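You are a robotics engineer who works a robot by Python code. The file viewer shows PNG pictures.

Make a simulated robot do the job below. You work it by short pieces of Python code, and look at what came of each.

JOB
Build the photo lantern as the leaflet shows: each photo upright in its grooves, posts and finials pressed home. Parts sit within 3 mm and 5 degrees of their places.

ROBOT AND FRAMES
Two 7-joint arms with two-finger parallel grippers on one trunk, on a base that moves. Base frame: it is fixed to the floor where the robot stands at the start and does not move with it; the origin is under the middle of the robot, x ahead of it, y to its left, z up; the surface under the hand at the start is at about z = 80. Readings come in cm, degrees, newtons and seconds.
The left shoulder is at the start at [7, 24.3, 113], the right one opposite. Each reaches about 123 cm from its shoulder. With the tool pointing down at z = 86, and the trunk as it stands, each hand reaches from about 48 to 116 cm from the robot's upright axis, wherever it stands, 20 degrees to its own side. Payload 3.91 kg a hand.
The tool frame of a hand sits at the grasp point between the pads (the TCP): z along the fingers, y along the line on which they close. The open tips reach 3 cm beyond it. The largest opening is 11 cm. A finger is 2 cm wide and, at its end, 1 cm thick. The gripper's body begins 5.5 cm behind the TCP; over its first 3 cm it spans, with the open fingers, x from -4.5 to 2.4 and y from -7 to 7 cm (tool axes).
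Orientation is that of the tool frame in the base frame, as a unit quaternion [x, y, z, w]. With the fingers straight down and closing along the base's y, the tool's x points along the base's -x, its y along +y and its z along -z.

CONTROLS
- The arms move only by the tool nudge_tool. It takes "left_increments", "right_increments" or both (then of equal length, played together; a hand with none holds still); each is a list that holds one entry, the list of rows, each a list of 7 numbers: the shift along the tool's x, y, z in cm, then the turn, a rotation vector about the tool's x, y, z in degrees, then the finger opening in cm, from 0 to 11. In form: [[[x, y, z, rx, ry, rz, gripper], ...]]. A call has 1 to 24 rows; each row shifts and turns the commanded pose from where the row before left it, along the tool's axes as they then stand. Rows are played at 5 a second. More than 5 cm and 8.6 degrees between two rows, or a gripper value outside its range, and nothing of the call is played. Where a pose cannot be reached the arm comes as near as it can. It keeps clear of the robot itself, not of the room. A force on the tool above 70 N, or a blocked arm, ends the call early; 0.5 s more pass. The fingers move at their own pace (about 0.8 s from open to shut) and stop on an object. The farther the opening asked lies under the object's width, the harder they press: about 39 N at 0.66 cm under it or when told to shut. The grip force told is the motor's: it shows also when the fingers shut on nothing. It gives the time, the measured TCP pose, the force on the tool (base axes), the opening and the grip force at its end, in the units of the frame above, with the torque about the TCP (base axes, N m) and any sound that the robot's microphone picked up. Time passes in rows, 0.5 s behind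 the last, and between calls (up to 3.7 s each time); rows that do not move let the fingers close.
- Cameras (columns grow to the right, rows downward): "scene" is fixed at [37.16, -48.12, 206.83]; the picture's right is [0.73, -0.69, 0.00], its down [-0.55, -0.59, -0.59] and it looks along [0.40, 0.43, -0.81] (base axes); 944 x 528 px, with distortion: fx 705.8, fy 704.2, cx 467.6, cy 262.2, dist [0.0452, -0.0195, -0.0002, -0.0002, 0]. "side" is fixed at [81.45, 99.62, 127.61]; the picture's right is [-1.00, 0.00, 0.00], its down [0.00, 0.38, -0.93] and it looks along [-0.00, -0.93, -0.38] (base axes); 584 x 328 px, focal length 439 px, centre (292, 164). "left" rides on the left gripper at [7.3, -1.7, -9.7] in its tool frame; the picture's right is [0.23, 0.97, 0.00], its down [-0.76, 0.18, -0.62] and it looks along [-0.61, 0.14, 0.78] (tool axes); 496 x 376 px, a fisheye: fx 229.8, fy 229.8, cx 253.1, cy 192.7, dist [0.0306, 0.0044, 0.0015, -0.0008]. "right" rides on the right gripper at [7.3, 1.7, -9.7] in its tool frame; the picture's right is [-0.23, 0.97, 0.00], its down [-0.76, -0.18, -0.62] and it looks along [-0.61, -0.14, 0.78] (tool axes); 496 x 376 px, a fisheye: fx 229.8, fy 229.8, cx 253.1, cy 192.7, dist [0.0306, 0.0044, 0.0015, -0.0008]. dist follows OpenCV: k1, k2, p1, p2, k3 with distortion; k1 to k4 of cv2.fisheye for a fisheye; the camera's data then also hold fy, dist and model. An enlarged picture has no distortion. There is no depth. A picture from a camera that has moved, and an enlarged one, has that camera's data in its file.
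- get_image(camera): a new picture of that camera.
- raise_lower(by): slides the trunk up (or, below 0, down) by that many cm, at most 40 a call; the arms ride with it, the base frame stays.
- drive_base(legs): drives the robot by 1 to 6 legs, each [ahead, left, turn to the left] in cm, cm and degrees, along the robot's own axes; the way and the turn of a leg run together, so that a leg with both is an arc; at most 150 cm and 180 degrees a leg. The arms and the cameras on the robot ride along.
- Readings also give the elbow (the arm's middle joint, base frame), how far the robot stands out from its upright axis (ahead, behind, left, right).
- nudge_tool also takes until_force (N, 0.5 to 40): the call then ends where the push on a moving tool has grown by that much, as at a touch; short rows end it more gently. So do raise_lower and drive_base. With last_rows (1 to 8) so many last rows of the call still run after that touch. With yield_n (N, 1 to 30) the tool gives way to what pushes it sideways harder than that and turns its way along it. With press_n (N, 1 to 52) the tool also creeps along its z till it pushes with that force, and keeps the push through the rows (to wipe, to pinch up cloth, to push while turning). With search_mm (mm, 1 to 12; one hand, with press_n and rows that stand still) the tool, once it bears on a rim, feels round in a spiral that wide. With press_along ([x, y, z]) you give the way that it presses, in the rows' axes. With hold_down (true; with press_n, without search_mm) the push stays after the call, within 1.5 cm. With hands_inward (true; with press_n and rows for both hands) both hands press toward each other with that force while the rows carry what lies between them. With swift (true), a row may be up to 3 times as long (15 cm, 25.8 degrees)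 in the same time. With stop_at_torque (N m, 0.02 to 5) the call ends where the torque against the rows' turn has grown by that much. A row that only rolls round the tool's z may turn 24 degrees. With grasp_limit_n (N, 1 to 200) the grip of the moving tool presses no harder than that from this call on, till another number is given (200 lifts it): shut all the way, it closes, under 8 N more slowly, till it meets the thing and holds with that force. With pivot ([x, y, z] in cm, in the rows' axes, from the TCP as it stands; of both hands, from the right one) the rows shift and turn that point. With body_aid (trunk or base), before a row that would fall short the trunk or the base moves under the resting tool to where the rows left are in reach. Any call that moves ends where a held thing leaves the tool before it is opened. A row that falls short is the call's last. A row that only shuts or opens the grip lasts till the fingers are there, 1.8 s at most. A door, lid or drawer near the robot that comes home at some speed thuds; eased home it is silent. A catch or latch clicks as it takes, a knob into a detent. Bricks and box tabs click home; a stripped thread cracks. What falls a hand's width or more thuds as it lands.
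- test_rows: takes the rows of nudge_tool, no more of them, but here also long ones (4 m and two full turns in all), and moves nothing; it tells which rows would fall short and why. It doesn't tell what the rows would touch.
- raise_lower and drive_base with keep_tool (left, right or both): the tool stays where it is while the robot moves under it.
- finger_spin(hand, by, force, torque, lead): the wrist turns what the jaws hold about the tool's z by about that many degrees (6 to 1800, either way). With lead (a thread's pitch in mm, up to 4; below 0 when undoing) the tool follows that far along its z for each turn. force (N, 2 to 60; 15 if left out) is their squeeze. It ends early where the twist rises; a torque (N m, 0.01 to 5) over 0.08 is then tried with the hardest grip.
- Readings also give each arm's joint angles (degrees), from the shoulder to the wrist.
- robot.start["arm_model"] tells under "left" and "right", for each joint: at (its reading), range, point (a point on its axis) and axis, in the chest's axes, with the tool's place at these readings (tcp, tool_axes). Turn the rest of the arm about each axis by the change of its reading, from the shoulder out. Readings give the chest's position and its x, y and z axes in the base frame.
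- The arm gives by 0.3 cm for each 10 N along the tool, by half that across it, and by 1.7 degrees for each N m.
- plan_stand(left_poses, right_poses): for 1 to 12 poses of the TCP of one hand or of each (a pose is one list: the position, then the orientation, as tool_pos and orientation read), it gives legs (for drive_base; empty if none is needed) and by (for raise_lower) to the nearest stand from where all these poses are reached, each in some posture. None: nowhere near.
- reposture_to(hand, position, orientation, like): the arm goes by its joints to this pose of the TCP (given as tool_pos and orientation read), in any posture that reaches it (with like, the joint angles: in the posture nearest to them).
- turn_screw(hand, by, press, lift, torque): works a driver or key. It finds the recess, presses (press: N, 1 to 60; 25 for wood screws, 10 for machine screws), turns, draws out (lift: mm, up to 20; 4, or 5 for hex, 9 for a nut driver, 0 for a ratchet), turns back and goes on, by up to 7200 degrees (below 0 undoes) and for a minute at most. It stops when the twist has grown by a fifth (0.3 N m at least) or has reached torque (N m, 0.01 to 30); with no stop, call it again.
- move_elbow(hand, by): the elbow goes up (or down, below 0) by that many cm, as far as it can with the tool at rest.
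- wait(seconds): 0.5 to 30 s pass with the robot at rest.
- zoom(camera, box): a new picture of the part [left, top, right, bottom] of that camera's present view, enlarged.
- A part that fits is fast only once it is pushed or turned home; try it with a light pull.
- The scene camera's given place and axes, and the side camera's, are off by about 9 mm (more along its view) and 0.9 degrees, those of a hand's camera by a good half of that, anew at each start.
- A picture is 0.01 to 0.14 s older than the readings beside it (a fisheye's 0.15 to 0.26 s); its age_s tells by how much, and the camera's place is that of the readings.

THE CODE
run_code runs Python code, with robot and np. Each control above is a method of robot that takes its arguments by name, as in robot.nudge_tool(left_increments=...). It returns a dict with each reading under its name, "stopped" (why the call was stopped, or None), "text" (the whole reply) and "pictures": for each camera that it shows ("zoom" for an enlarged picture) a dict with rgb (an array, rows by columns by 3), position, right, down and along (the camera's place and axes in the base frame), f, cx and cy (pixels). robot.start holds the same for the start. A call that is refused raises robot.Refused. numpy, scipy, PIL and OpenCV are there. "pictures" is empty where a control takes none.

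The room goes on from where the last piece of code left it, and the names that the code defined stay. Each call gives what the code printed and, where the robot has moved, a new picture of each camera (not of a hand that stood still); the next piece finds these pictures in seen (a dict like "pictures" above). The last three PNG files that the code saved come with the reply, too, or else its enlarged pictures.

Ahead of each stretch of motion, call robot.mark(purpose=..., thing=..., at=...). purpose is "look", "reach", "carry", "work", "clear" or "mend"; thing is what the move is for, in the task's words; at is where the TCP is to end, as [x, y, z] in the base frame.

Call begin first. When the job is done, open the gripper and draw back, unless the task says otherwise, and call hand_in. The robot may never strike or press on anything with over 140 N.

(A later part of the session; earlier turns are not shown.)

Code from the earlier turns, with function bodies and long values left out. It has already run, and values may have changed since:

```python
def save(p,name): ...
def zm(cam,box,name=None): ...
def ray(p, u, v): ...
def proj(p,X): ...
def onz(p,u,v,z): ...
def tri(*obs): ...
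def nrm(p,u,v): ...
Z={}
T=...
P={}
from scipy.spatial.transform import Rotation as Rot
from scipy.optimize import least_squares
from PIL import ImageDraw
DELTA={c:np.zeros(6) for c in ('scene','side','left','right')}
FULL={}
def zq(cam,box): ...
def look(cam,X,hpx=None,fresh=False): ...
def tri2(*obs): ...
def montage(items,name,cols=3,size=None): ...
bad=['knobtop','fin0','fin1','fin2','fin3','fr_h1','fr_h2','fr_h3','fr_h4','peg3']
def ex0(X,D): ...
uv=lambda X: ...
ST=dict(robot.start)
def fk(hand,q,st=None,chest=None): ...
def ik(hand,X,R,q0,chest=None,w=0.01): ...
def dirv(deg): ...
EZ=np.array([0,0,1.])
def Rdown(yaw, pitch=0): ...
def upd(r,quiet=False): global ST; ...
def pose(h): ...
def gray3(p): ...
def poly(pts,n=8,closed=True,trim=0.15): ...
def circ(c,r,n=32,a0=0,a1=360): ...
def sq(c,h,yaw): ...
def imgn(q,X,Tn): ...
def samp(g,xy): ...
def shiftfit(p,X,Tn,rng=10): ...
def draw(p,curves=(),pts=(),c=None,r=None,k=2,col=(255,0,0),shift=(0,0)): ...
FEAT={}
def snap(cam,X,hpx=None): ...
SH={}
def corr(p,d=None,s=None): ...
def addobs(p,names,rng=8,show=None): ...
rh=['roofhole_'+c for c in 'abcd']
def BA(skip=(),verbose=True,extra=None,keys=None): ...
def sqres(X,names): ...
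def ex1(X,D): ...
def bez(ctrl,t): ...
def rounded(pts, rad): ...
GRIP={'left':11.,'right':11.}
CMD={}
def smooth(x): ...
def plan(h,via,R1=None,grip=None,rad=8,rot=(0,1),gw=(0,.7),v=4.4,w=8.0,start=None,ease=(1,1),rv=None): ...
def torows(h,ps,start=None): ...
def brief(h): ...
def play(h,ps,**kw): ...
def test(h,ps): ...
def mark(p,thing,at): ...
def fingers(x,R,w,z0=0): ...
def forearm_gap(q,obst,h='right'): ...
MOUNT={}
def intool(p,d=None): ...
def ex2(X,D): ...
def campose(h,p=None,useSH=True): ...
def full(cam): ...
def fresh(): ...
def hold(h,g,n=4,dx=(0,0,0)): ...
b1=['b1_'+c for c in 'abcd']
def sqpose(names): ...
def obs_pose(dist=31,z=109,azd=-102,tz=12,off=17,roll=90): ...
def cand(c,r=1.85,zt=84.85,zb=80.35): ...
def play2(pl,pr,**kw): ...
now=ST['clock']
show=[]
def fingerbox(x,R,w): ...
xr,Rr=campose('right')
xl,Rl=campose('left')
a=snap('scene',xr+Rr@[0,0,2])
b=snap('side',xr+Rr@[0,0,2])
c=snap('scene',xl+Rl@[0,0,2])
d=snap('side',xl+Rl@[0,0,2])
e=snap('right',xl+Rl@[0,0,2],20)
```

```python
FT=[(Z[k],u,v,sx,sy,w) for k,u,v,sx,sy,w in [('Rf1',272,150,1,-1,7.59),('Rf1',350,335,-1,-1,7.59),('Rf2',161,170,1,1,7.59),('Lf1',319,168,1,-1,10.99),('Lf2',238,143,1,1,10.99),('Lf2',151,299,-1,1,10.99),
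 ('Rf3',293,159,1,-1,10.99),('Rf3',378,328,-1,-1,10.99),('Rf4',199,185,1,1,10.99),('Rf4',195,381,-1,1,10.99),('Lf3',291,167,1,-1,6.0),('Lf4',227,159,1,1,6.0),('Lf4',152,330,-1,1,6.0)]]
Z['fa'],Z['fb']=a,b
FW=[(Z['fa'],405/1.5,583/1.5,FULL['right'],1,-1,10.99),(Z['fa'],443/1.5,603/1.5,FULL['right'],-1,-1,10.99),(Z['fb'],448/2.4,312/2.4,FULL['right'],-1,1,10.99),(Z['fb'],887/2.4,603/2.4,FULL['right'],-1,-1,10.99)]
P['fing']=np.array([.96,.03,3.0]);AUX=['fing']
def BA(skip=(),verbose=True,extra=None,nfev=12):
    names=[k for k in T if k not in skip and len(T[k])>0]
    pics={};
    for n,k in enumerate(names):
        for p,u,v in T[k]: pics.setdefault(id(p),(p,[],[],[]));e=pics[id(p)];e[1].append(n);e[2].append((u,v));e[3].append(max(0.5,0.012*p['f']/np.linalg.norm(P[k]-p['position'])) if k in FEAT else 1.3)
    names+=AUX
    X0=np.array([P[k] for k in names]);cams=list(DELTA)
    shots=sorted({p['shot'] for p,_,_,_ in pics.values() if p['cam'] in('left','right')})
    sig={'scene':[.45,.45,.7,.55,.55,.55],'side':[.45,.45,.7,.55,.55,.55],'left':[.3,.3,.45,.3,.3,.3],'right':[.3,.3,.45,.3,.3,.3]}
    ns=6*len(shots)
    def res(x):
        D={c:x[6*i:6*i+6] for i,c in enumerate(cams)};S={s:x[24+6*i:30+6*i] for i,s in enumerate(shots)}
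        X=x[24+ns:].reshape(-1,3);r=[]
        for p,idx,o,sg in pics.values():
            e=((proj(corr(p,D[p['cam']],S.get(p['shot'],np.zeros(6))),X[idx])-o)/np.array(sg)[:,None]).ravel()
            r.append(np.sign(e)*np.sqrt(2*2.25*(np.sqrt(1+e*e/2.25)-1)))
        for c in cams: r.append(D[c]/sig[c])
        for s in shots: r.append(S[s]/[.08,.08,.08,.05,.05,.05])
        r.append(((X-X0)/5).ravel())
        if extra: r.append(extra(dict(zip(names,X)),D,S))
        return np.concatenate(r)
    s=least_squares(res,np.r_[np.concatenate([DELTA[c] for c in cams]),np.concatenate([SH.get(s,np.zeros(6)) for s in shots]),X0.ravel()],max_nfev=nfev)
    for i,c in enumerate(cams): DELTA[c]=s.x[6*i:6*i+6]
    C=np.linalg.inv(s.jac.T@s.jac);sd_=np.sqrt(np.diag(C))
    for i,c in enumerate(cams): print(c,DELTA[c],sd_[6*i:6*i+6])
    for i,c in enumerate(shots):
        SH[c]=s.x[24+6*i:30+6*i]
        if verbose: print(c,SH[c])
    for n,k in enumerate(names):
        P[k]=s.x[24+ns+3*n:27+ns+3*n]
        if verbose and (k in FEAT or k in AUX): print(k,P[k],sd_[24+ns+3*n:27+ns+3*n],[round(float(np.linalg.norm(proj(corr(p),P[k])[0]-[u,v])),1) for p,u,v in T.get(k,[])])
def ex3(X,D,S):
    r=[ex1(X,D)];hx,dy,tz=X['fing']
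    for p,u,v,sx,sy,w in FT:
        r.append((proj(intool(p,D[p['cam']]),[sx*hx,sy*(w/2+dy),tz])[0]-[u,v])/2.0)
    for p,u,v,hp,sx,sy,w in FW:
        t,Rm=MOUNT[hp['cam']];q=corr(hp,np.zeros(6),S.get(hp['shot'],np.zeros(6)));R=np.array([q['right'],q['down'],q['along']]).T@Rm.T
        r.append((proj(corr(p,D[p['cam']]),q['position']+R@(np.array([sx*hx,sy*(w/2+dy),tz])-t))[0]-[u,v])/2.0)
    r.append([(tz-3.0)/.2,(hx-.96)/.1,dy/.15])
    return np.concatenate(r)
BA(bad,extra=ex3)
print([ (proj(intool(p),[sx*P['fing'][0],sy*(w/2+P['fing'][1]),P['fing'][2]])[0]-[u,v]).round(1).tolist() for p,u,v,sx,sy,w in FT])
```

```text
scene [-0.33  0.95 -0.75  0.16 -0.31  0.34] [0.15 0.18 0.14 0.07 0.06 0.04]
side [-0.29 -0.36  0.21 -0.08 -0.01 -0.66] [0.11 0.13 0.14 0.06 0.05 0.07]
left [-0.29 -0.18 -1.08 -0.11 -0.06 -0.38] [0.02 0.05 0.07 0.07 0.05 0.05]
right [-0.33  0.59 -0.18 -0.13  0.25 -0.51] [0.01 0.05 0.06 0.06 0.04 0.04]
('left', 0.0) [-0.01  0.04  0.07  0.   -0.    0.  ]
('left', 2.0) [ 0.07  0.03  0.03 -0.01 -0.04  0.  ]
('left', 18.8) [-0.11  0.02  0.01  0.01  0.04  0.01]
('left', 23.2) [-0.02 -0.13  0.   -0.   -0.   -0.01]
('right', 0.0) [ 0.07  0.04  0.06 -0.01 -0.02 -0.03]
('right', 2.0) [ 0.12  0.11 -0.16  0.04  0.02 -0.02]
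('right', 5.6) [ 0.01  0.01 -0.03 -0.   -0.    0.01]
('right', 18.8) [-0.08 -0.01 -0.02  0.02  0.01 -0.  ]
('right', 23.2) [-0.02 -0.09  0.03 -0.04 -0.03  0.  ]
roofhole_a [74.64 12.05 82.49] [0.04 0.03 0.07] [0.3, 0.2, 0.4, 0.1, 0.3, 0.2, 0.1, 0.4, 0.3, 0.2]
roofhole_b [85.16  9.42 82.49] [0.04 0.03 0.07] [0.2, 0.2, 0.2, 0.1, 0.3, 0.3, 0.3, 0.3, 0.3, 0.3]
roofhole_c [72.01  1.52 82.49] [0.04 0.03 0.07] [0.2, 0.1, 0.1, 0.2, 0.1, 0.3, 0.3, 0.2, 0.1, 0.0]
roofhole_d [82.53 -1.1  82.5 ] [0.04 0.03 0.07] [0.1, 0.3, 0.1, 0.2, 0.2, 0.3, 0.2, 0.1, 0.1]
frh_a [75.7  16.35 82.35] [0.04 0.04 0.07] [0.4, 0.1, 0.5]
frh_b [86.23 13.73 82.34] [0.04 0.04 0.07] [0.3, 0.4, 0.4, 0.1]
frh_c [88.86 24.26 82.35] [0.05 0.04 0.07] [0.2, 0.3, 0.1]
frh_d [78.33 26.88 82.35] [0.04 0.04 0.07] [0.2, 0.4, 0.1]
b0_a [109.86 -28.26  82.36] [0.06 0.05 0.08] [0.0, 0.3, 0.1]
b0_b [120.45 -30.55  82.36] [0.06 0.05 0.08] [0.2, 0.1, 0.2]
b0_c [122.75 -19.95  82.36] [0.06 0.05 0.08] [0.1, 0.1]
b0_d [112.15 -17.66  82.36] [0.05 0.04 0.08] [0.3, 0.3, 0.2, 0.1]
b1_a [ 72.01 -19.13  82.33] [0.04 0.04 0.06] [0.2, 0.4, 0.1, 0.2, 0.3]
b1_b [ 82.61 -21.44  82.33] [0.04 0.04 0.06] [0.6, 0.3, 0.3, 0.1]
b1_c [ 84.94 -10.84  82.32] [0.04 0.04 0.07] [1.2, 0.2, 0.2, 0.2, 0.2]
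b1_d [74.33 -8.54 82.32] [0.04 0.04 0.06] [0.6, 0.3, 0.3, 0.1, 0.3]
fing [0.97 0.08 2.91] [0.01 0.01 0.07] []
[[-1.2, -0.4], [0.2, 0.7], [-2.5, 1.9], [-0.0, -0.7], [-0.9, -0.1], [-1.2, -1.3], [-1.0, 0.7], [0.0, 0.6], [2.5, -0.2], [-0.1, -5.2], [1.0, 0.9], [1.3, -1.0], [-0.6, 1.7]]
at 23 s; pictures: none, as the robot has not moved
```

```python
CB,BY,SP=sqpose(b1);U=dirv(BY);V=dirv(BY+90);print(CB,BY,SP)
cx=P['flame'];xv,Rv=campose('left');print(cx,xv,Rv.T@(cx-xv))
def sync(h,X=None,R=None):
    CMD[h]=(campose(h)[0] if X is None else X, campose(h)[1] if R is None else R)
sync('left')
x0=np.array([cx[0],cx[1],xv[2]])
mark('reach','candle',x0)
play('left',[(x0,Rdown(BY),3.0)]*3,grasp_limit_n=20)
fresh()
ZB=cx[2]-6.45   # candle bottom
dz=xv[2]-ZB;print('tcp above bottom',dz)
tgt=CB+[0,0,dz]
mark('carry','candle',tgt-[0,0,1.2])
ps=plan('left',[x0+[0,0,10],tgt+[0,0,8],tgt+[0,0,0.7]],rad=7,v=4.2)
play('left',ps);fresh()
```

```text
[ 78.47 -14.99  82.32] -12.321280289454648 10.851078248923265
[72.37 24.52 87.19] [72.47 24.32 86.08] [ 0.14  0.17 -1.11]
left t=24.2 pos [72.23 24.64 86.2 ] F [ 0.5  0.5 -0.8] T [-0.03  0.03  0.  ] w 3.74 gf 3.6 q [ 60.  58. -84. 122.  65. -82.  53.] err [-0.14  0.12  0.12] [ 0.18 -0.48  0.15]
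  >> None ["left joints allow a turn about the tool's z of: [230.0, -120.0]"]
tcp above bottom 5.343198311093573
left t=27.5 pos [ 78.23 -15.03  88.33] F [ 0.2 -0.3 -0.1] T [-0.01 -0.02 -0.04] w 3.66 gf 19.0 q [ 66.  15. -86. 100.  66. -91.  72.] err [-0.24 -0.04 -0.04] [ 0.32 -0.26  0.03]
  >> None ["left joints allow a turn about the tool's z of: [250.0, -120.0]"]
at 27 s; pictures: scene, left, side
```

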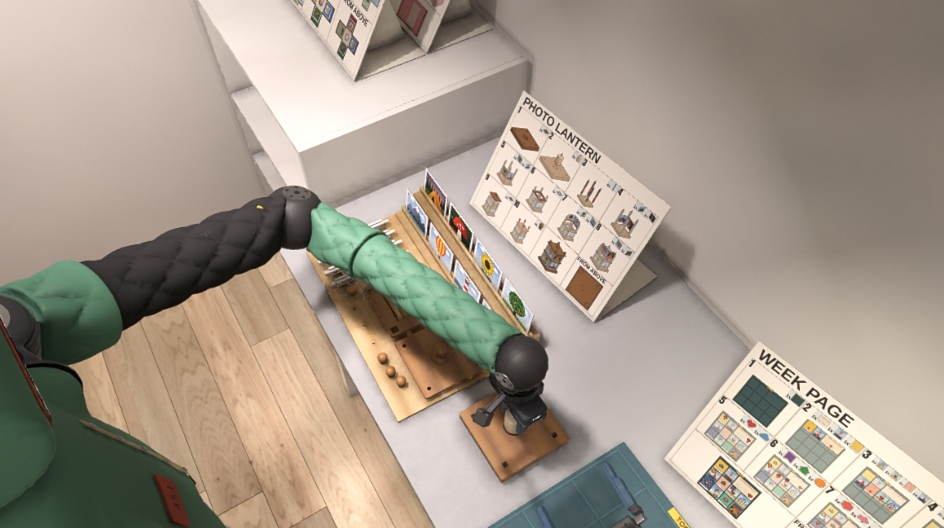

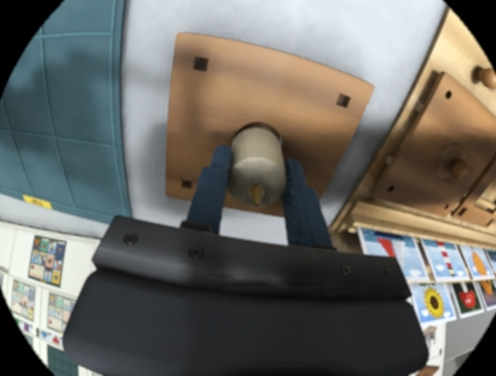

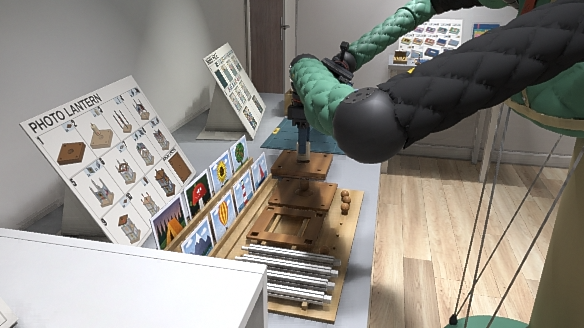

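```python
def shotfit(h,names,rng=22,show=None,prior=(.1,.06),hpx=26):
    # refine this shot's camera pose from known features
    key=(h,ST['clock']);obs=[];SH.pop(key,None)
    for f in names:
        u,v=proj(corr(FULL[h]),P[f])[0]
        if not(12<u<484 and 12<v<300): continue
        p=snap(h,P[f],hpx);X,Tn=FEAT[f](P[f]);a=proj(corr(p),X)
        if a.min()<3 or a.max()>493: continue
        d,qual=shiftfit(p,X,Tn,rng);uv_=proj(corr(p),P[f])[0]+d
        if show is not None:
            r=int(max(np.ptp(a,axis=0))*.5+10);im=draw(p,pts=[X],c=uv_,r=r,k=75/r,shift=d);ImageDraw.Draw(im).text((2,2),f+' '+h+' %.1f'%qual,fill=(255,255,0));show.append(im)
        if qual>1.6: obs.append((p,f,uv_))
    def res(s):
        r=[(proj(corr(p,None,s),P[f])[0]-o)/max(.5,.015*p['f']/np.linalg.norm(P[f]-p['position'])) for p,f,o in obs]
        return np.concatenate(r+[s/np.repeat(prior,3)])
    s=least_squares(res,np.zeros(6),loss='soft_l1',f_scale=2);SH[key]=s.x
    print('shot',h,s.x,'res',np.round(s.fun[:-6],1));return obs
def rerr(h,R=None): return np.degrees(Rot.from_matrix(campose(h)[1]@(CMD[h][1] if R is None else R).T).as_rotvec())
show=[]
shotfit('left',['b1_a','b1_b','b1_d','roofhole_c'],show=show);shotfit('right',b1,show=show)
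xv,Rv=campose('left');print(xv,xv-CMD['left'][0],rerr('left'))
cb=xv+Rv@[0,0,dz]
ims=[]
for cam in('left','right','scene','side'):
    p=snap(cam,CB+[0,0,1.5],40 if cam=='left' else None)
    ims.append(draw(p,curves=[circ(CB,1.98,60,0,366)[0]],pts=[circ(cb,1.88,48)[0],circ(cb+[0,0,4.45],1.88,48)[0]],c=CB+[0,0,1.5],r=240 if cam=='left' else 150,k=1.25 if cam=='left' else 2))
montage(ims,'a.png',2);montage(show,'b.png',10)
```

```text
shot left [-0.05  0.1   0.28  0.11  0.01 -0.14] res [-0.5 -2.3  3.4  1.  -9.3 -5.5  0.8  7.6]
shot right [-0.04  0.02  0.07  0.02  0.01  0.02] res [-0.1 -0.   0.5  0.1 -0.5 -0.   0.  -0.2]
[ 78.34 -15.16  88.54] [-0.13 -0.18  0.17] [ 0.09 -0.2  -0.09]
at 27 s; pictures: a.png, b.png
```

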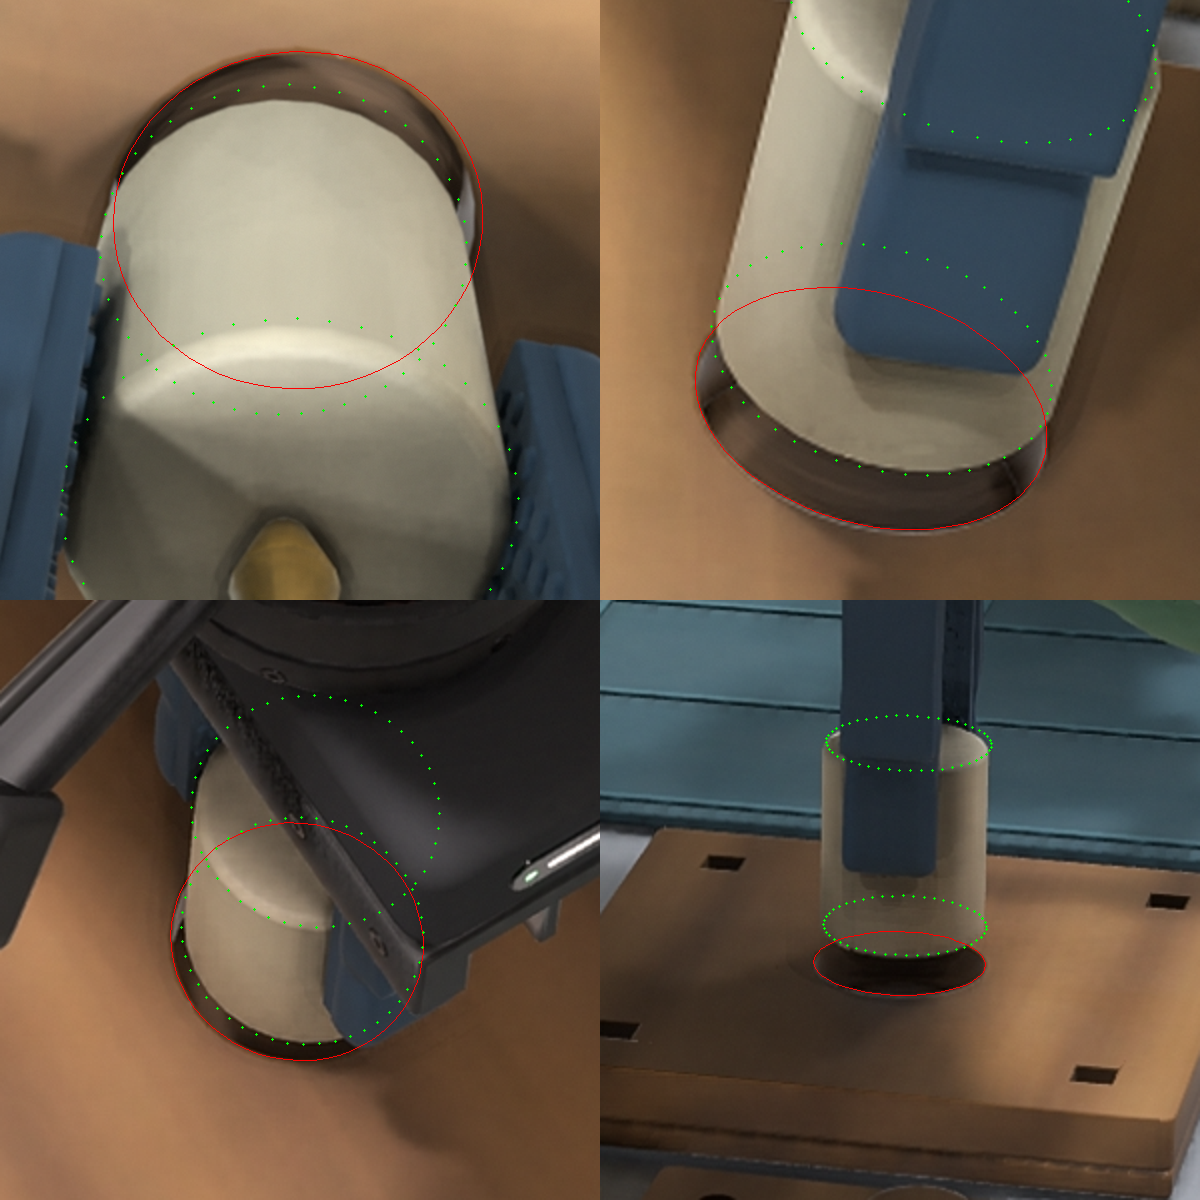

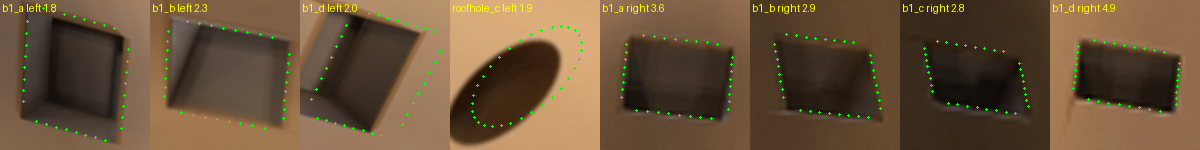

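```python
from scipy.ndimage import gaussian_filter1d
RNG=np.random.default_rng(0)
def efit(groups,x0,sig,rounds=3,verbose=True,wprior=1.0):
    # groups: list of (picture, f) with f(x)->(corrected camera, points, tangents)
    x0=np.array(x0,float);sig=np.array(sig,float);x=x0.copy();k=len(x);sc=1.0
    for it in range(rounds):
        Js=[];Gs=[];info=[]
        for gi,(p,f) in enumerate(groups):
            q,X,Tn=f(x);a,n=imgn(q,X,Tn);h,w=p['rgb'].shape[:2]
            J=np.zeros((len(X),k))
            for j in range(k):
                e=np.zeros(k);e[j]=sig[j]*.05;q2,X2,_=f(x+e);J[:,j]=((proj(q2,X2)-a)*n).sum(1)/.05
            ok=(a[:,0]>4)&(a[:,0]<w-5)&(a[:,1]>4)&(a[:,1]<h-5)
            if 'mask' in p: ok&=p['mask'][np.clip(a[:,1],0,h-1).astype(int),np.clip(a[:,0],0,w-1).astype(int)]
            a,n,J=a[ok],n[ok],J[ok]
            if not len(a): continue
            ds=np.arange(-48,48.1,.5);t=np.c_[n[:,1],-n[:,0]];g=gray3(p)
            pr=sum(samp(g,a[:,None]+ds[None,:,None]*n[:,None]+s*t[:,None]) for s in(-1.5,0,1.5))/3
            G=np.linalg.norm(np.gradient(pr,.5,axis=1),axis=-1);Gs.append(G);Js.append(J);info+=[gi]*len(a)
        J=np.vstack(Js);G=np.vstack(Gs);info=np.array(info);N=len(J);L=np.log1p((G/2.0)**2)*.5
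        z0=(x-x0)/sig;mu=np.zeros(k);C=np.eye(k)*sc**2;ar=np.arange(N)[None]
        for s_,nit in(((4,3),(2,3),(1,3),(.3,4)) if it==0 else ((1.5,3),(.3,5))):
            Ls=gaussian_filter1d(L,s_*2,axis=1)
            for _ in range(nit):
                Zs=RNG.multivariate_normal(mu,C+1e-6*np.eye(k),1500);Zs[0]=mu
                D=np.clip((Zs@J.T+48)*2,0,len(ds)-1.001);i0=D.astype(int);fr=D-i0
                S=(Ls[ar,i0]*(1-fr)+Ls[ar,i0+1]*fr).sum(1)-wprior*.5*((Zs+z0)**2).sum(1)
                el=Zs[np.argsort(-S)[:60]];mu=el[:15].mean(0);C=np.cov(el.T).reshape(k,k)*1.8
        for _ in range(3):
            d=J@mu;W=G*np.exp(-.5*((ds[None]-d[:,None])/2.0)**2);i=np.clip(W.argmax(1),1,len(ds)-2)
            for _2 in range(3): i=np.clip(i+(G[ar[0],i+1]>G[ar[0],i])*1-(G[ar[0],i-1]>G[ar[0],i])*1,1,len(ds)-2)
            g0,g1,g2=G[ar[0],i-1],G[ar[0],i],G[ar[0],i+1];m=ds[i]+.25*np.clip((g0-g2)/np.minimum(g0-2*g1+g2,-1e-6),-1,1)
            w=(g1/(g1+3))**2/(1+((m-d)/1.0)**2)**2/2.0
            A=J.T@(J*w[:,None])+np.eye(k);mu=np.linalg.solve(A,J.T@(w*m)-z0)
        x=x+mu*sig;sc*=.25
    sd=np.sqrt(np.diag(np.linalg.inv(A)))*sig;r=m-J@mu
    if verbose: print('fit',np.round(x,3).tolist(),'sd',np.round(sd,3).tolist(),'inl',[(groups[g][0]['cam'],int((info==g).sum()),round(float(((abs(r)<1.2)&(g1>1.5))[info==g].mean()),2)) for g in sorted(set(info))])
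    return x
def cat(*ms): return np.vstack([m[0] for m in ms]),np.vstack([m[1] for m in ms])
def basemodel(c,yaw,holes='abcd',well=False):
    ms=[poly(sq(h,.49,yaw),6) for n,h in zip('abcd',sq(c,SP/2,yaw)) if n in holes]+[poly(sq(c,7.45,yaw),14,trim=.06)]
    if well: ms.append(circ(c,1.99,30))
    return cat(*ms)
def campx(cam,X,hpx=None): return snap(cam,X,hpx)
pl=[snap('left',P[f],34) for f in('b1_a','b1_b','b1_d')]+[snap('left',P['roofhole_c'],34)]
bm=cat(basemodel(CB,BY),circ(P['roofhole_c'],.39))
s=efit([(p,lambda x,p=p:(corr(p,None,x),*bm)) for p in pl],np.zeros(6),[.15]*3+[.06]*3);SH[pl[0]['shot']]=s
xv,Rv=campose('left');print(xv,xv-CMD['left'][0],rerr('left'))
montage([draw(p,pts=[bm[0]],k=1) for p in pl],'a.png',4)
def cylmodel(q,c,r,h0,h1,ax=EZ):
    d=c-q['position'];d-=ax*(d@ax);d/=np.linalg.norm(d);s=np.cross(ax,d);az=np.degrees(np.arctan2(-d[1],-d[0]))
    return cat(circ(c,r,24,az-80,az+80),poly([c+s*r+h0*ax,c+s*r+h1*ax],10,False),poly([c-s*r+h0*ax,c-s*r+h1*ax],10,False))
pc=[snap(cam,CB+[0,0,1.5]) for cam in('right','scene','side')]
x=efit([(p,lambda x,p=p:(corr(p),*cylmodel(corr(p),x[:3],x[3],0,2.5))) for p in pc],[*(xv+Rv@[0,0,dz]),1.88],[.15,.15,.15,.03])
print(x[:3]-CB)
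```

```text
fit [-0.09, 0.208, 0.376, 0.036, -0.005, -0.007] sd [0.016, 0.017, 0.011, 0.044, 0.054, 0.025] inl [('left', 33, 0.58), ('left', 34, 0.41), ('left', 33, 0.64), ('left', 32, 1.0)]
[ 78.31 -15.05  88.63] [-0.16 -0.06  0.27] [ 0.02 -0.22  0.04]
fit [78.441, -15.102, 83.213, 1.895] sd [0.009, 0.018, 0.017, 0.007] inl [('right', 44, 1.0), ('scene', 44, 0.41), ('side', 44, 1.0)]
[-0.03 -0.11  0.89]
at 27 s; pictures: a.png
```

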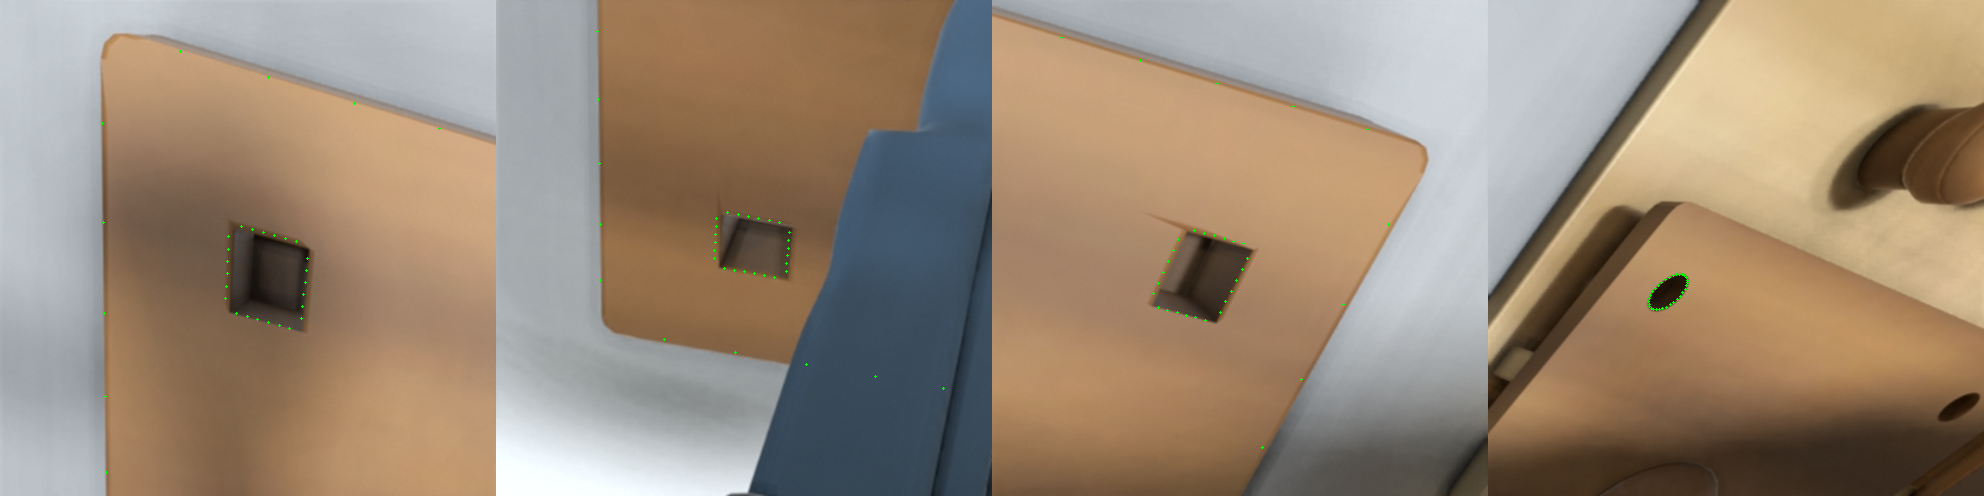

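```python
def rel(h,ds,g=None,rot=None):
    x,R=CMD[h];g=GRIP[h] if g is None else g
    Rn=R if rot is None else Rot.from_rotvec(np.radians(rot)).as_matrix()@R
    return [(x+np.array(d,float),Rn,g) for d in ds]
c=np.array([.03,.11,0])
play('left',rel('left',[c-[0,0,d] for d in(.25,.6,1.0,1.4,1.7,1.95,2.15,2.35,2.55)]),until_force=5)
fresh()
pc=[snap(cam,CB+[0,0,1.5]) for cam in('right','side')]
montage([draw(p,c=CB+[0,0,1.5],r=150,k=2) for p in pc],'a.png',2)
```

```text
left t=29.9 pos [ 78.39 -14.93  86.26] F [ 0.3 -0.3 -0.1] T [0. 0. 0.] w 3.66 gf 18.6 q [ 64.  15. -87.  99.  64. -90.  71.] err [-0.11 -0.05  0.44] [ 0.32 -0.26  0.03]
  >> stopped in row 9 (left hand): the force on the tool changed by as much as was asked; the commanded pose now lies on the row's line, as far along as the tool got ["left joints allow a turn about the tool's z of: [250.0, -120.0]", "stopped in row 9 (left hand): the force on the tool changed by as much as was asked; the commanded pose now lies on the row's line, as far along as the tool got"]
at 30 s; pictures: scene, left, side, a.png
```

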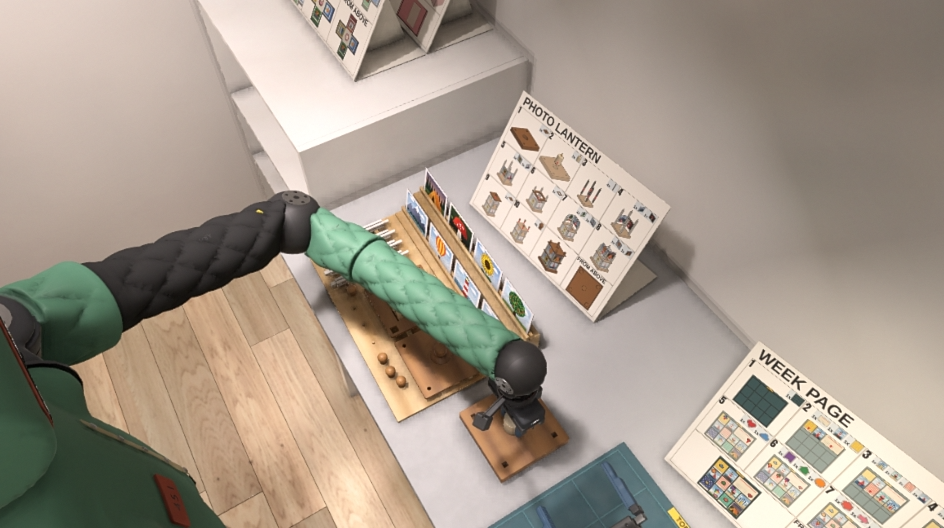

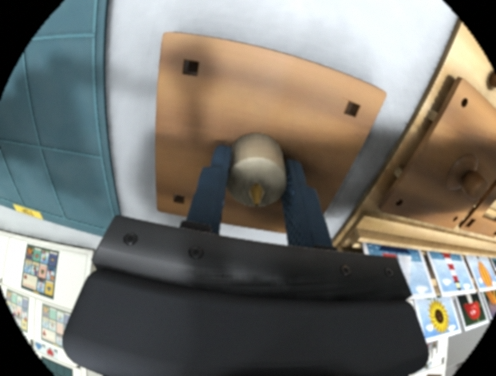

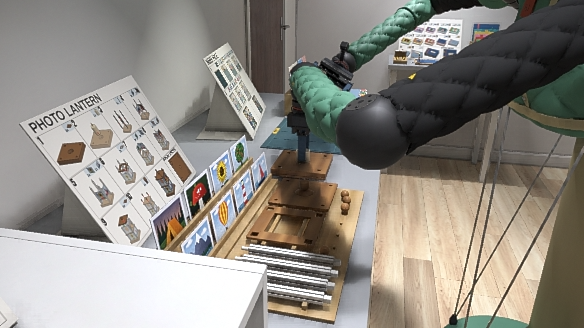

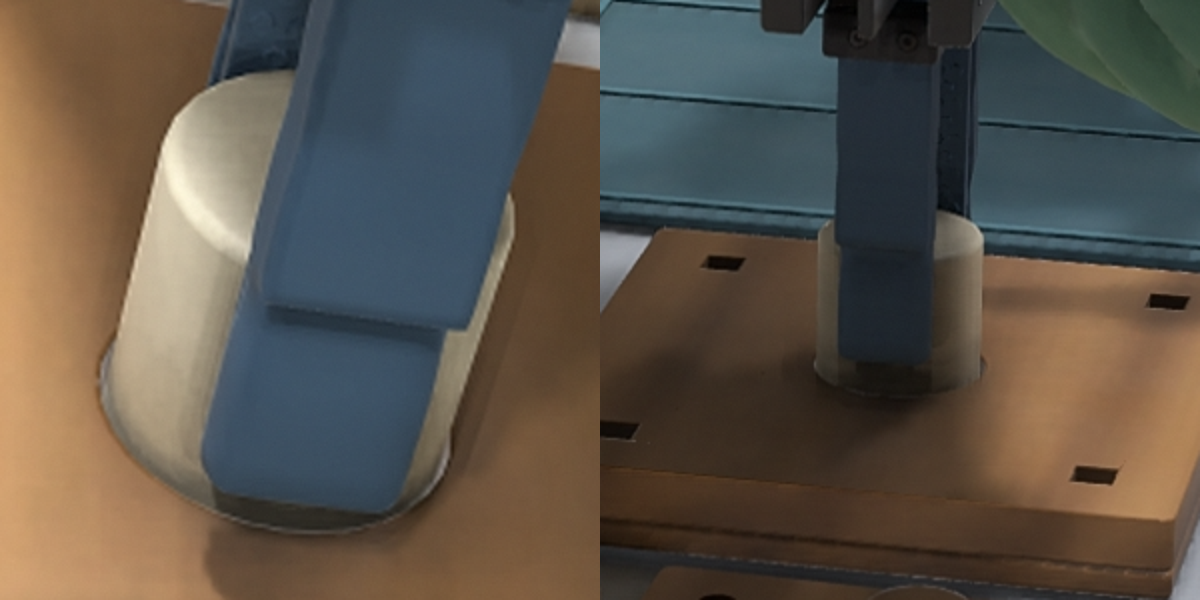

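```python
print(P['p4pin'],P['p3pin'])
PD=dict(a=1.35,L=16.7,t=.88,tl=1.2,pr=.3,pl=1.3,g=.27)
def postedges(o,R,q,PD=PD,s0=0.3,s1=None,n=10,ends=(1,1),grooves=True):
    # o: shoulder centre at tenon end, R columns: side1, side2, axis. Only edges of faces seen by q
    a=PD['a']/2;L=PD['L'];s1=L-.3 if s1 is None else s1;c=R.T@(q['position']-o);ms=[]
    W=lambda *pts:[o+R@np.array(p,float) for p in pts]
    def box(h,z0,z1,n,zs):
        vis={(i,s):s*c[i]>h for i in(0,1) for s in(-1,1)}
        for sx in(-1,1):
            for sy in(-1,1):
                if vis[0,sx] or vis[1,sy]: ms.append(poly(W((sx*h,sy*h,z0),(sx*h,sy*h,z1)),n,False,.08))
        for (i,s),v in vis.items():
            for z,sg in zs:
                if v or sg*(c[2]-z)>0:
                    for lo,hi in(((-h,-PD['g']/2),(PD['g']/2,h)) if h>.55 else ((-h,h),)):
                        e=[[0,0,z],[0,0,z]];e[0][i]=e[1][i]=s*h;e[0][1-i]=lo;e[1][1-i]=hi;ms.append(poly(W(*e),2 if h>.55 else 4,False,.25))
        return vis
    vis=box(a,s0,s1,n,[(0,-1)]*ends[0]+[(L,1)]*ends[1])
    if grooves:
        for (i,s),v in vis.items():
            if v:
                for gg in(-1,1):
                    e=[[0,0,s0],[0,0,s1]];e[0][i]=e[1][i]=s*a;e[0][1-i]=e[1][1-i]=gg*PD['g']/2;ms.append(poly(W(*e),n,False,.08))
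    if ends[0]: box(PD['t']/2,-PD['tl'],-.3,4,[(-PD['tl'],-1)])
    if ends[1]:
        ax=R[:,2];d=o+ax*L-q['position'];s=np.cross(ax,d);s/=np.linalg.norm(s)
        for sg in(-1,1): ms.append(poly([o+ax*(L+.35)+sg*s*PD['pr'],o+ax*(L+PD['pl']-.15)+sg*s*PD['pr']],4,False))
    return cat(*ms)
def Rlying(yaw,pitch=0):
    u=dirv(yaw);v=dirv(yaw+90);return Rot.from_rotvec(-v*np.radians(pitch)).as_matrix()@np.c_[-EZ,v,u]
TY=-14.05
d=P['p3pin']-P['p4pin'];d[2]=0
PO=[P['p4pin']+i*3.4*dirv(TY+90)-17.9*dirv(TY)-[0,0,.1] for i in range(4)]
for k,kk in(('posts',1.6),('sposts',2.5),('L2',2)):
    draw(Z[k],pts=[postedges(o,Rlying(TY),corr(Z[k]))[0] for o in PO],k=kk).save(k+'.png')
```

```text
[90.78 29.63 82.52] [91.6  32.94 82.56]
at 30 s; pictures: posts.png, sposts.png, L2.png
```

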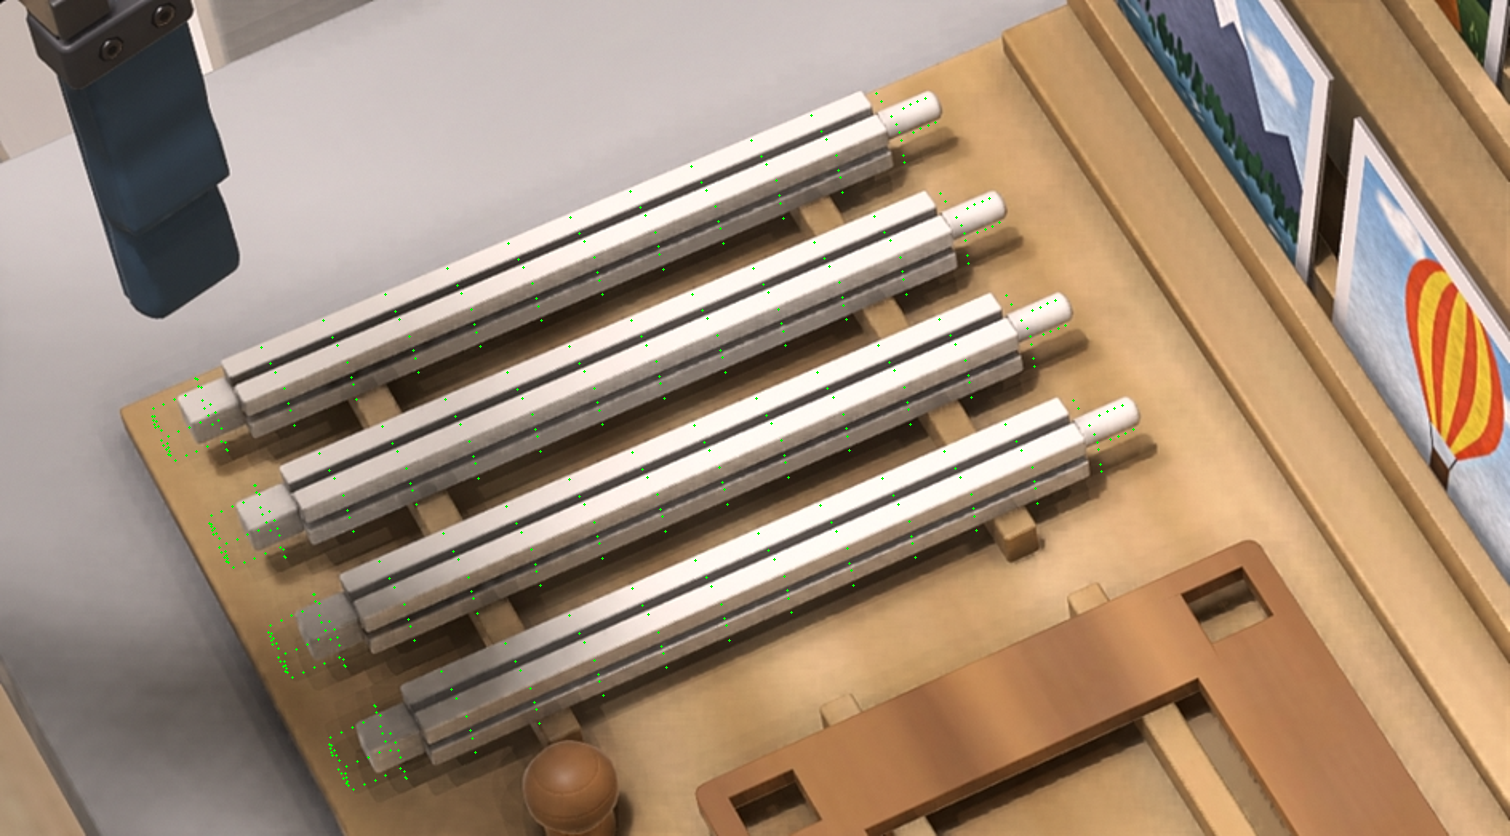

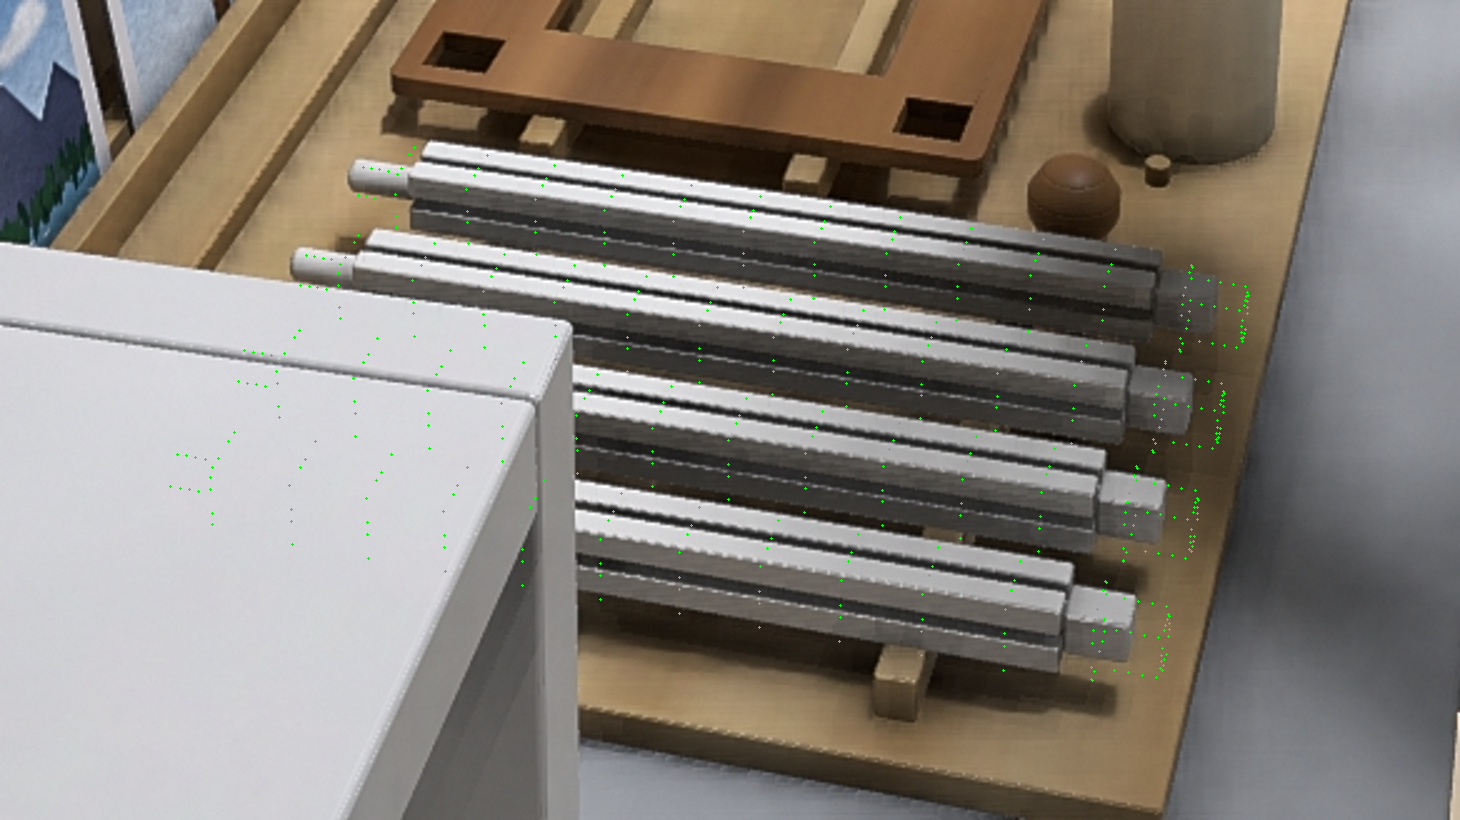

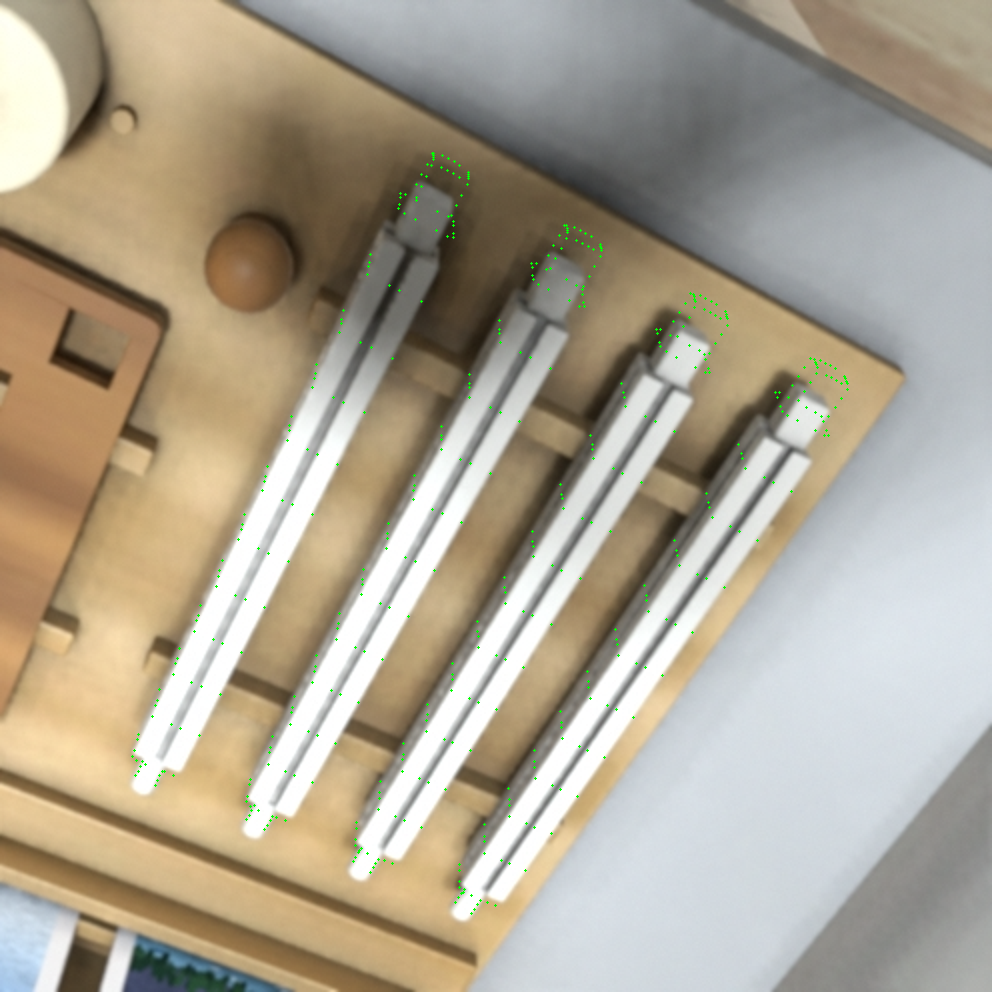

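```python
m=np.ones(Z['sposts']['rgb'].shape[:2],bool);m[95:,:232]=False;Z['sposts']['mask']=m
o0=PO[0]+.62*dirv(TY)+[0,0,.08]
def lying(x,q):
    pd=dict(PD,a=x[5],L=x[6],t=x[7],tl=x[8],g=x[9],pr=x[10])
    return cat(*[postedges(x[:3]+i*x[4]*dirv(x[3]+90),Rlying(x[3]),q,pd) for i in range(4)])
gs=[(Z[k],lambda x,q=corr(Z[k]):(q,*lying(x,q))) for k in('posts','sposts','L2')]
x=efit(gs,[*o0,TY,3.4,1.38,15.8,.88,1.2,.27,.3],[.1,.1,.1,.2,.03,.05,.12,.04,.08,.04,.02],rounds=4)
PD.update(a=x[5],L=x[6],t=x[7],tl=x[8],g=x[9],pr=x[10],pl=1.45);TY=x[3]
PO=[x[:3]+i*x[4]*dirv(TY+90) for i in range(4)]
for k,kk in(('posts',2),('sposts',2.5)):
    draw(Z[k],pts=[postedges(o,Rlying(TY),corr(Z[k]))[0] for o in PO],k=kk).save(k+'.png')
```

```text
fit [74.03, 33.801, 82.571, -14.006, 3.4, 1.344, 15.775, 0.846, 1.201, 0.248, 0.336] sd [0.007, 0.007, 0.005, 0.032, 0.003, 0.006, 0.013, 0.011, 0.01, 0.01, 0.009] inl [('scene', 520, 0.92), ('side', 397, 0.88), ('left', 520, 0.52)]
at 30 s; pictures: posts.png, sposts.png
```

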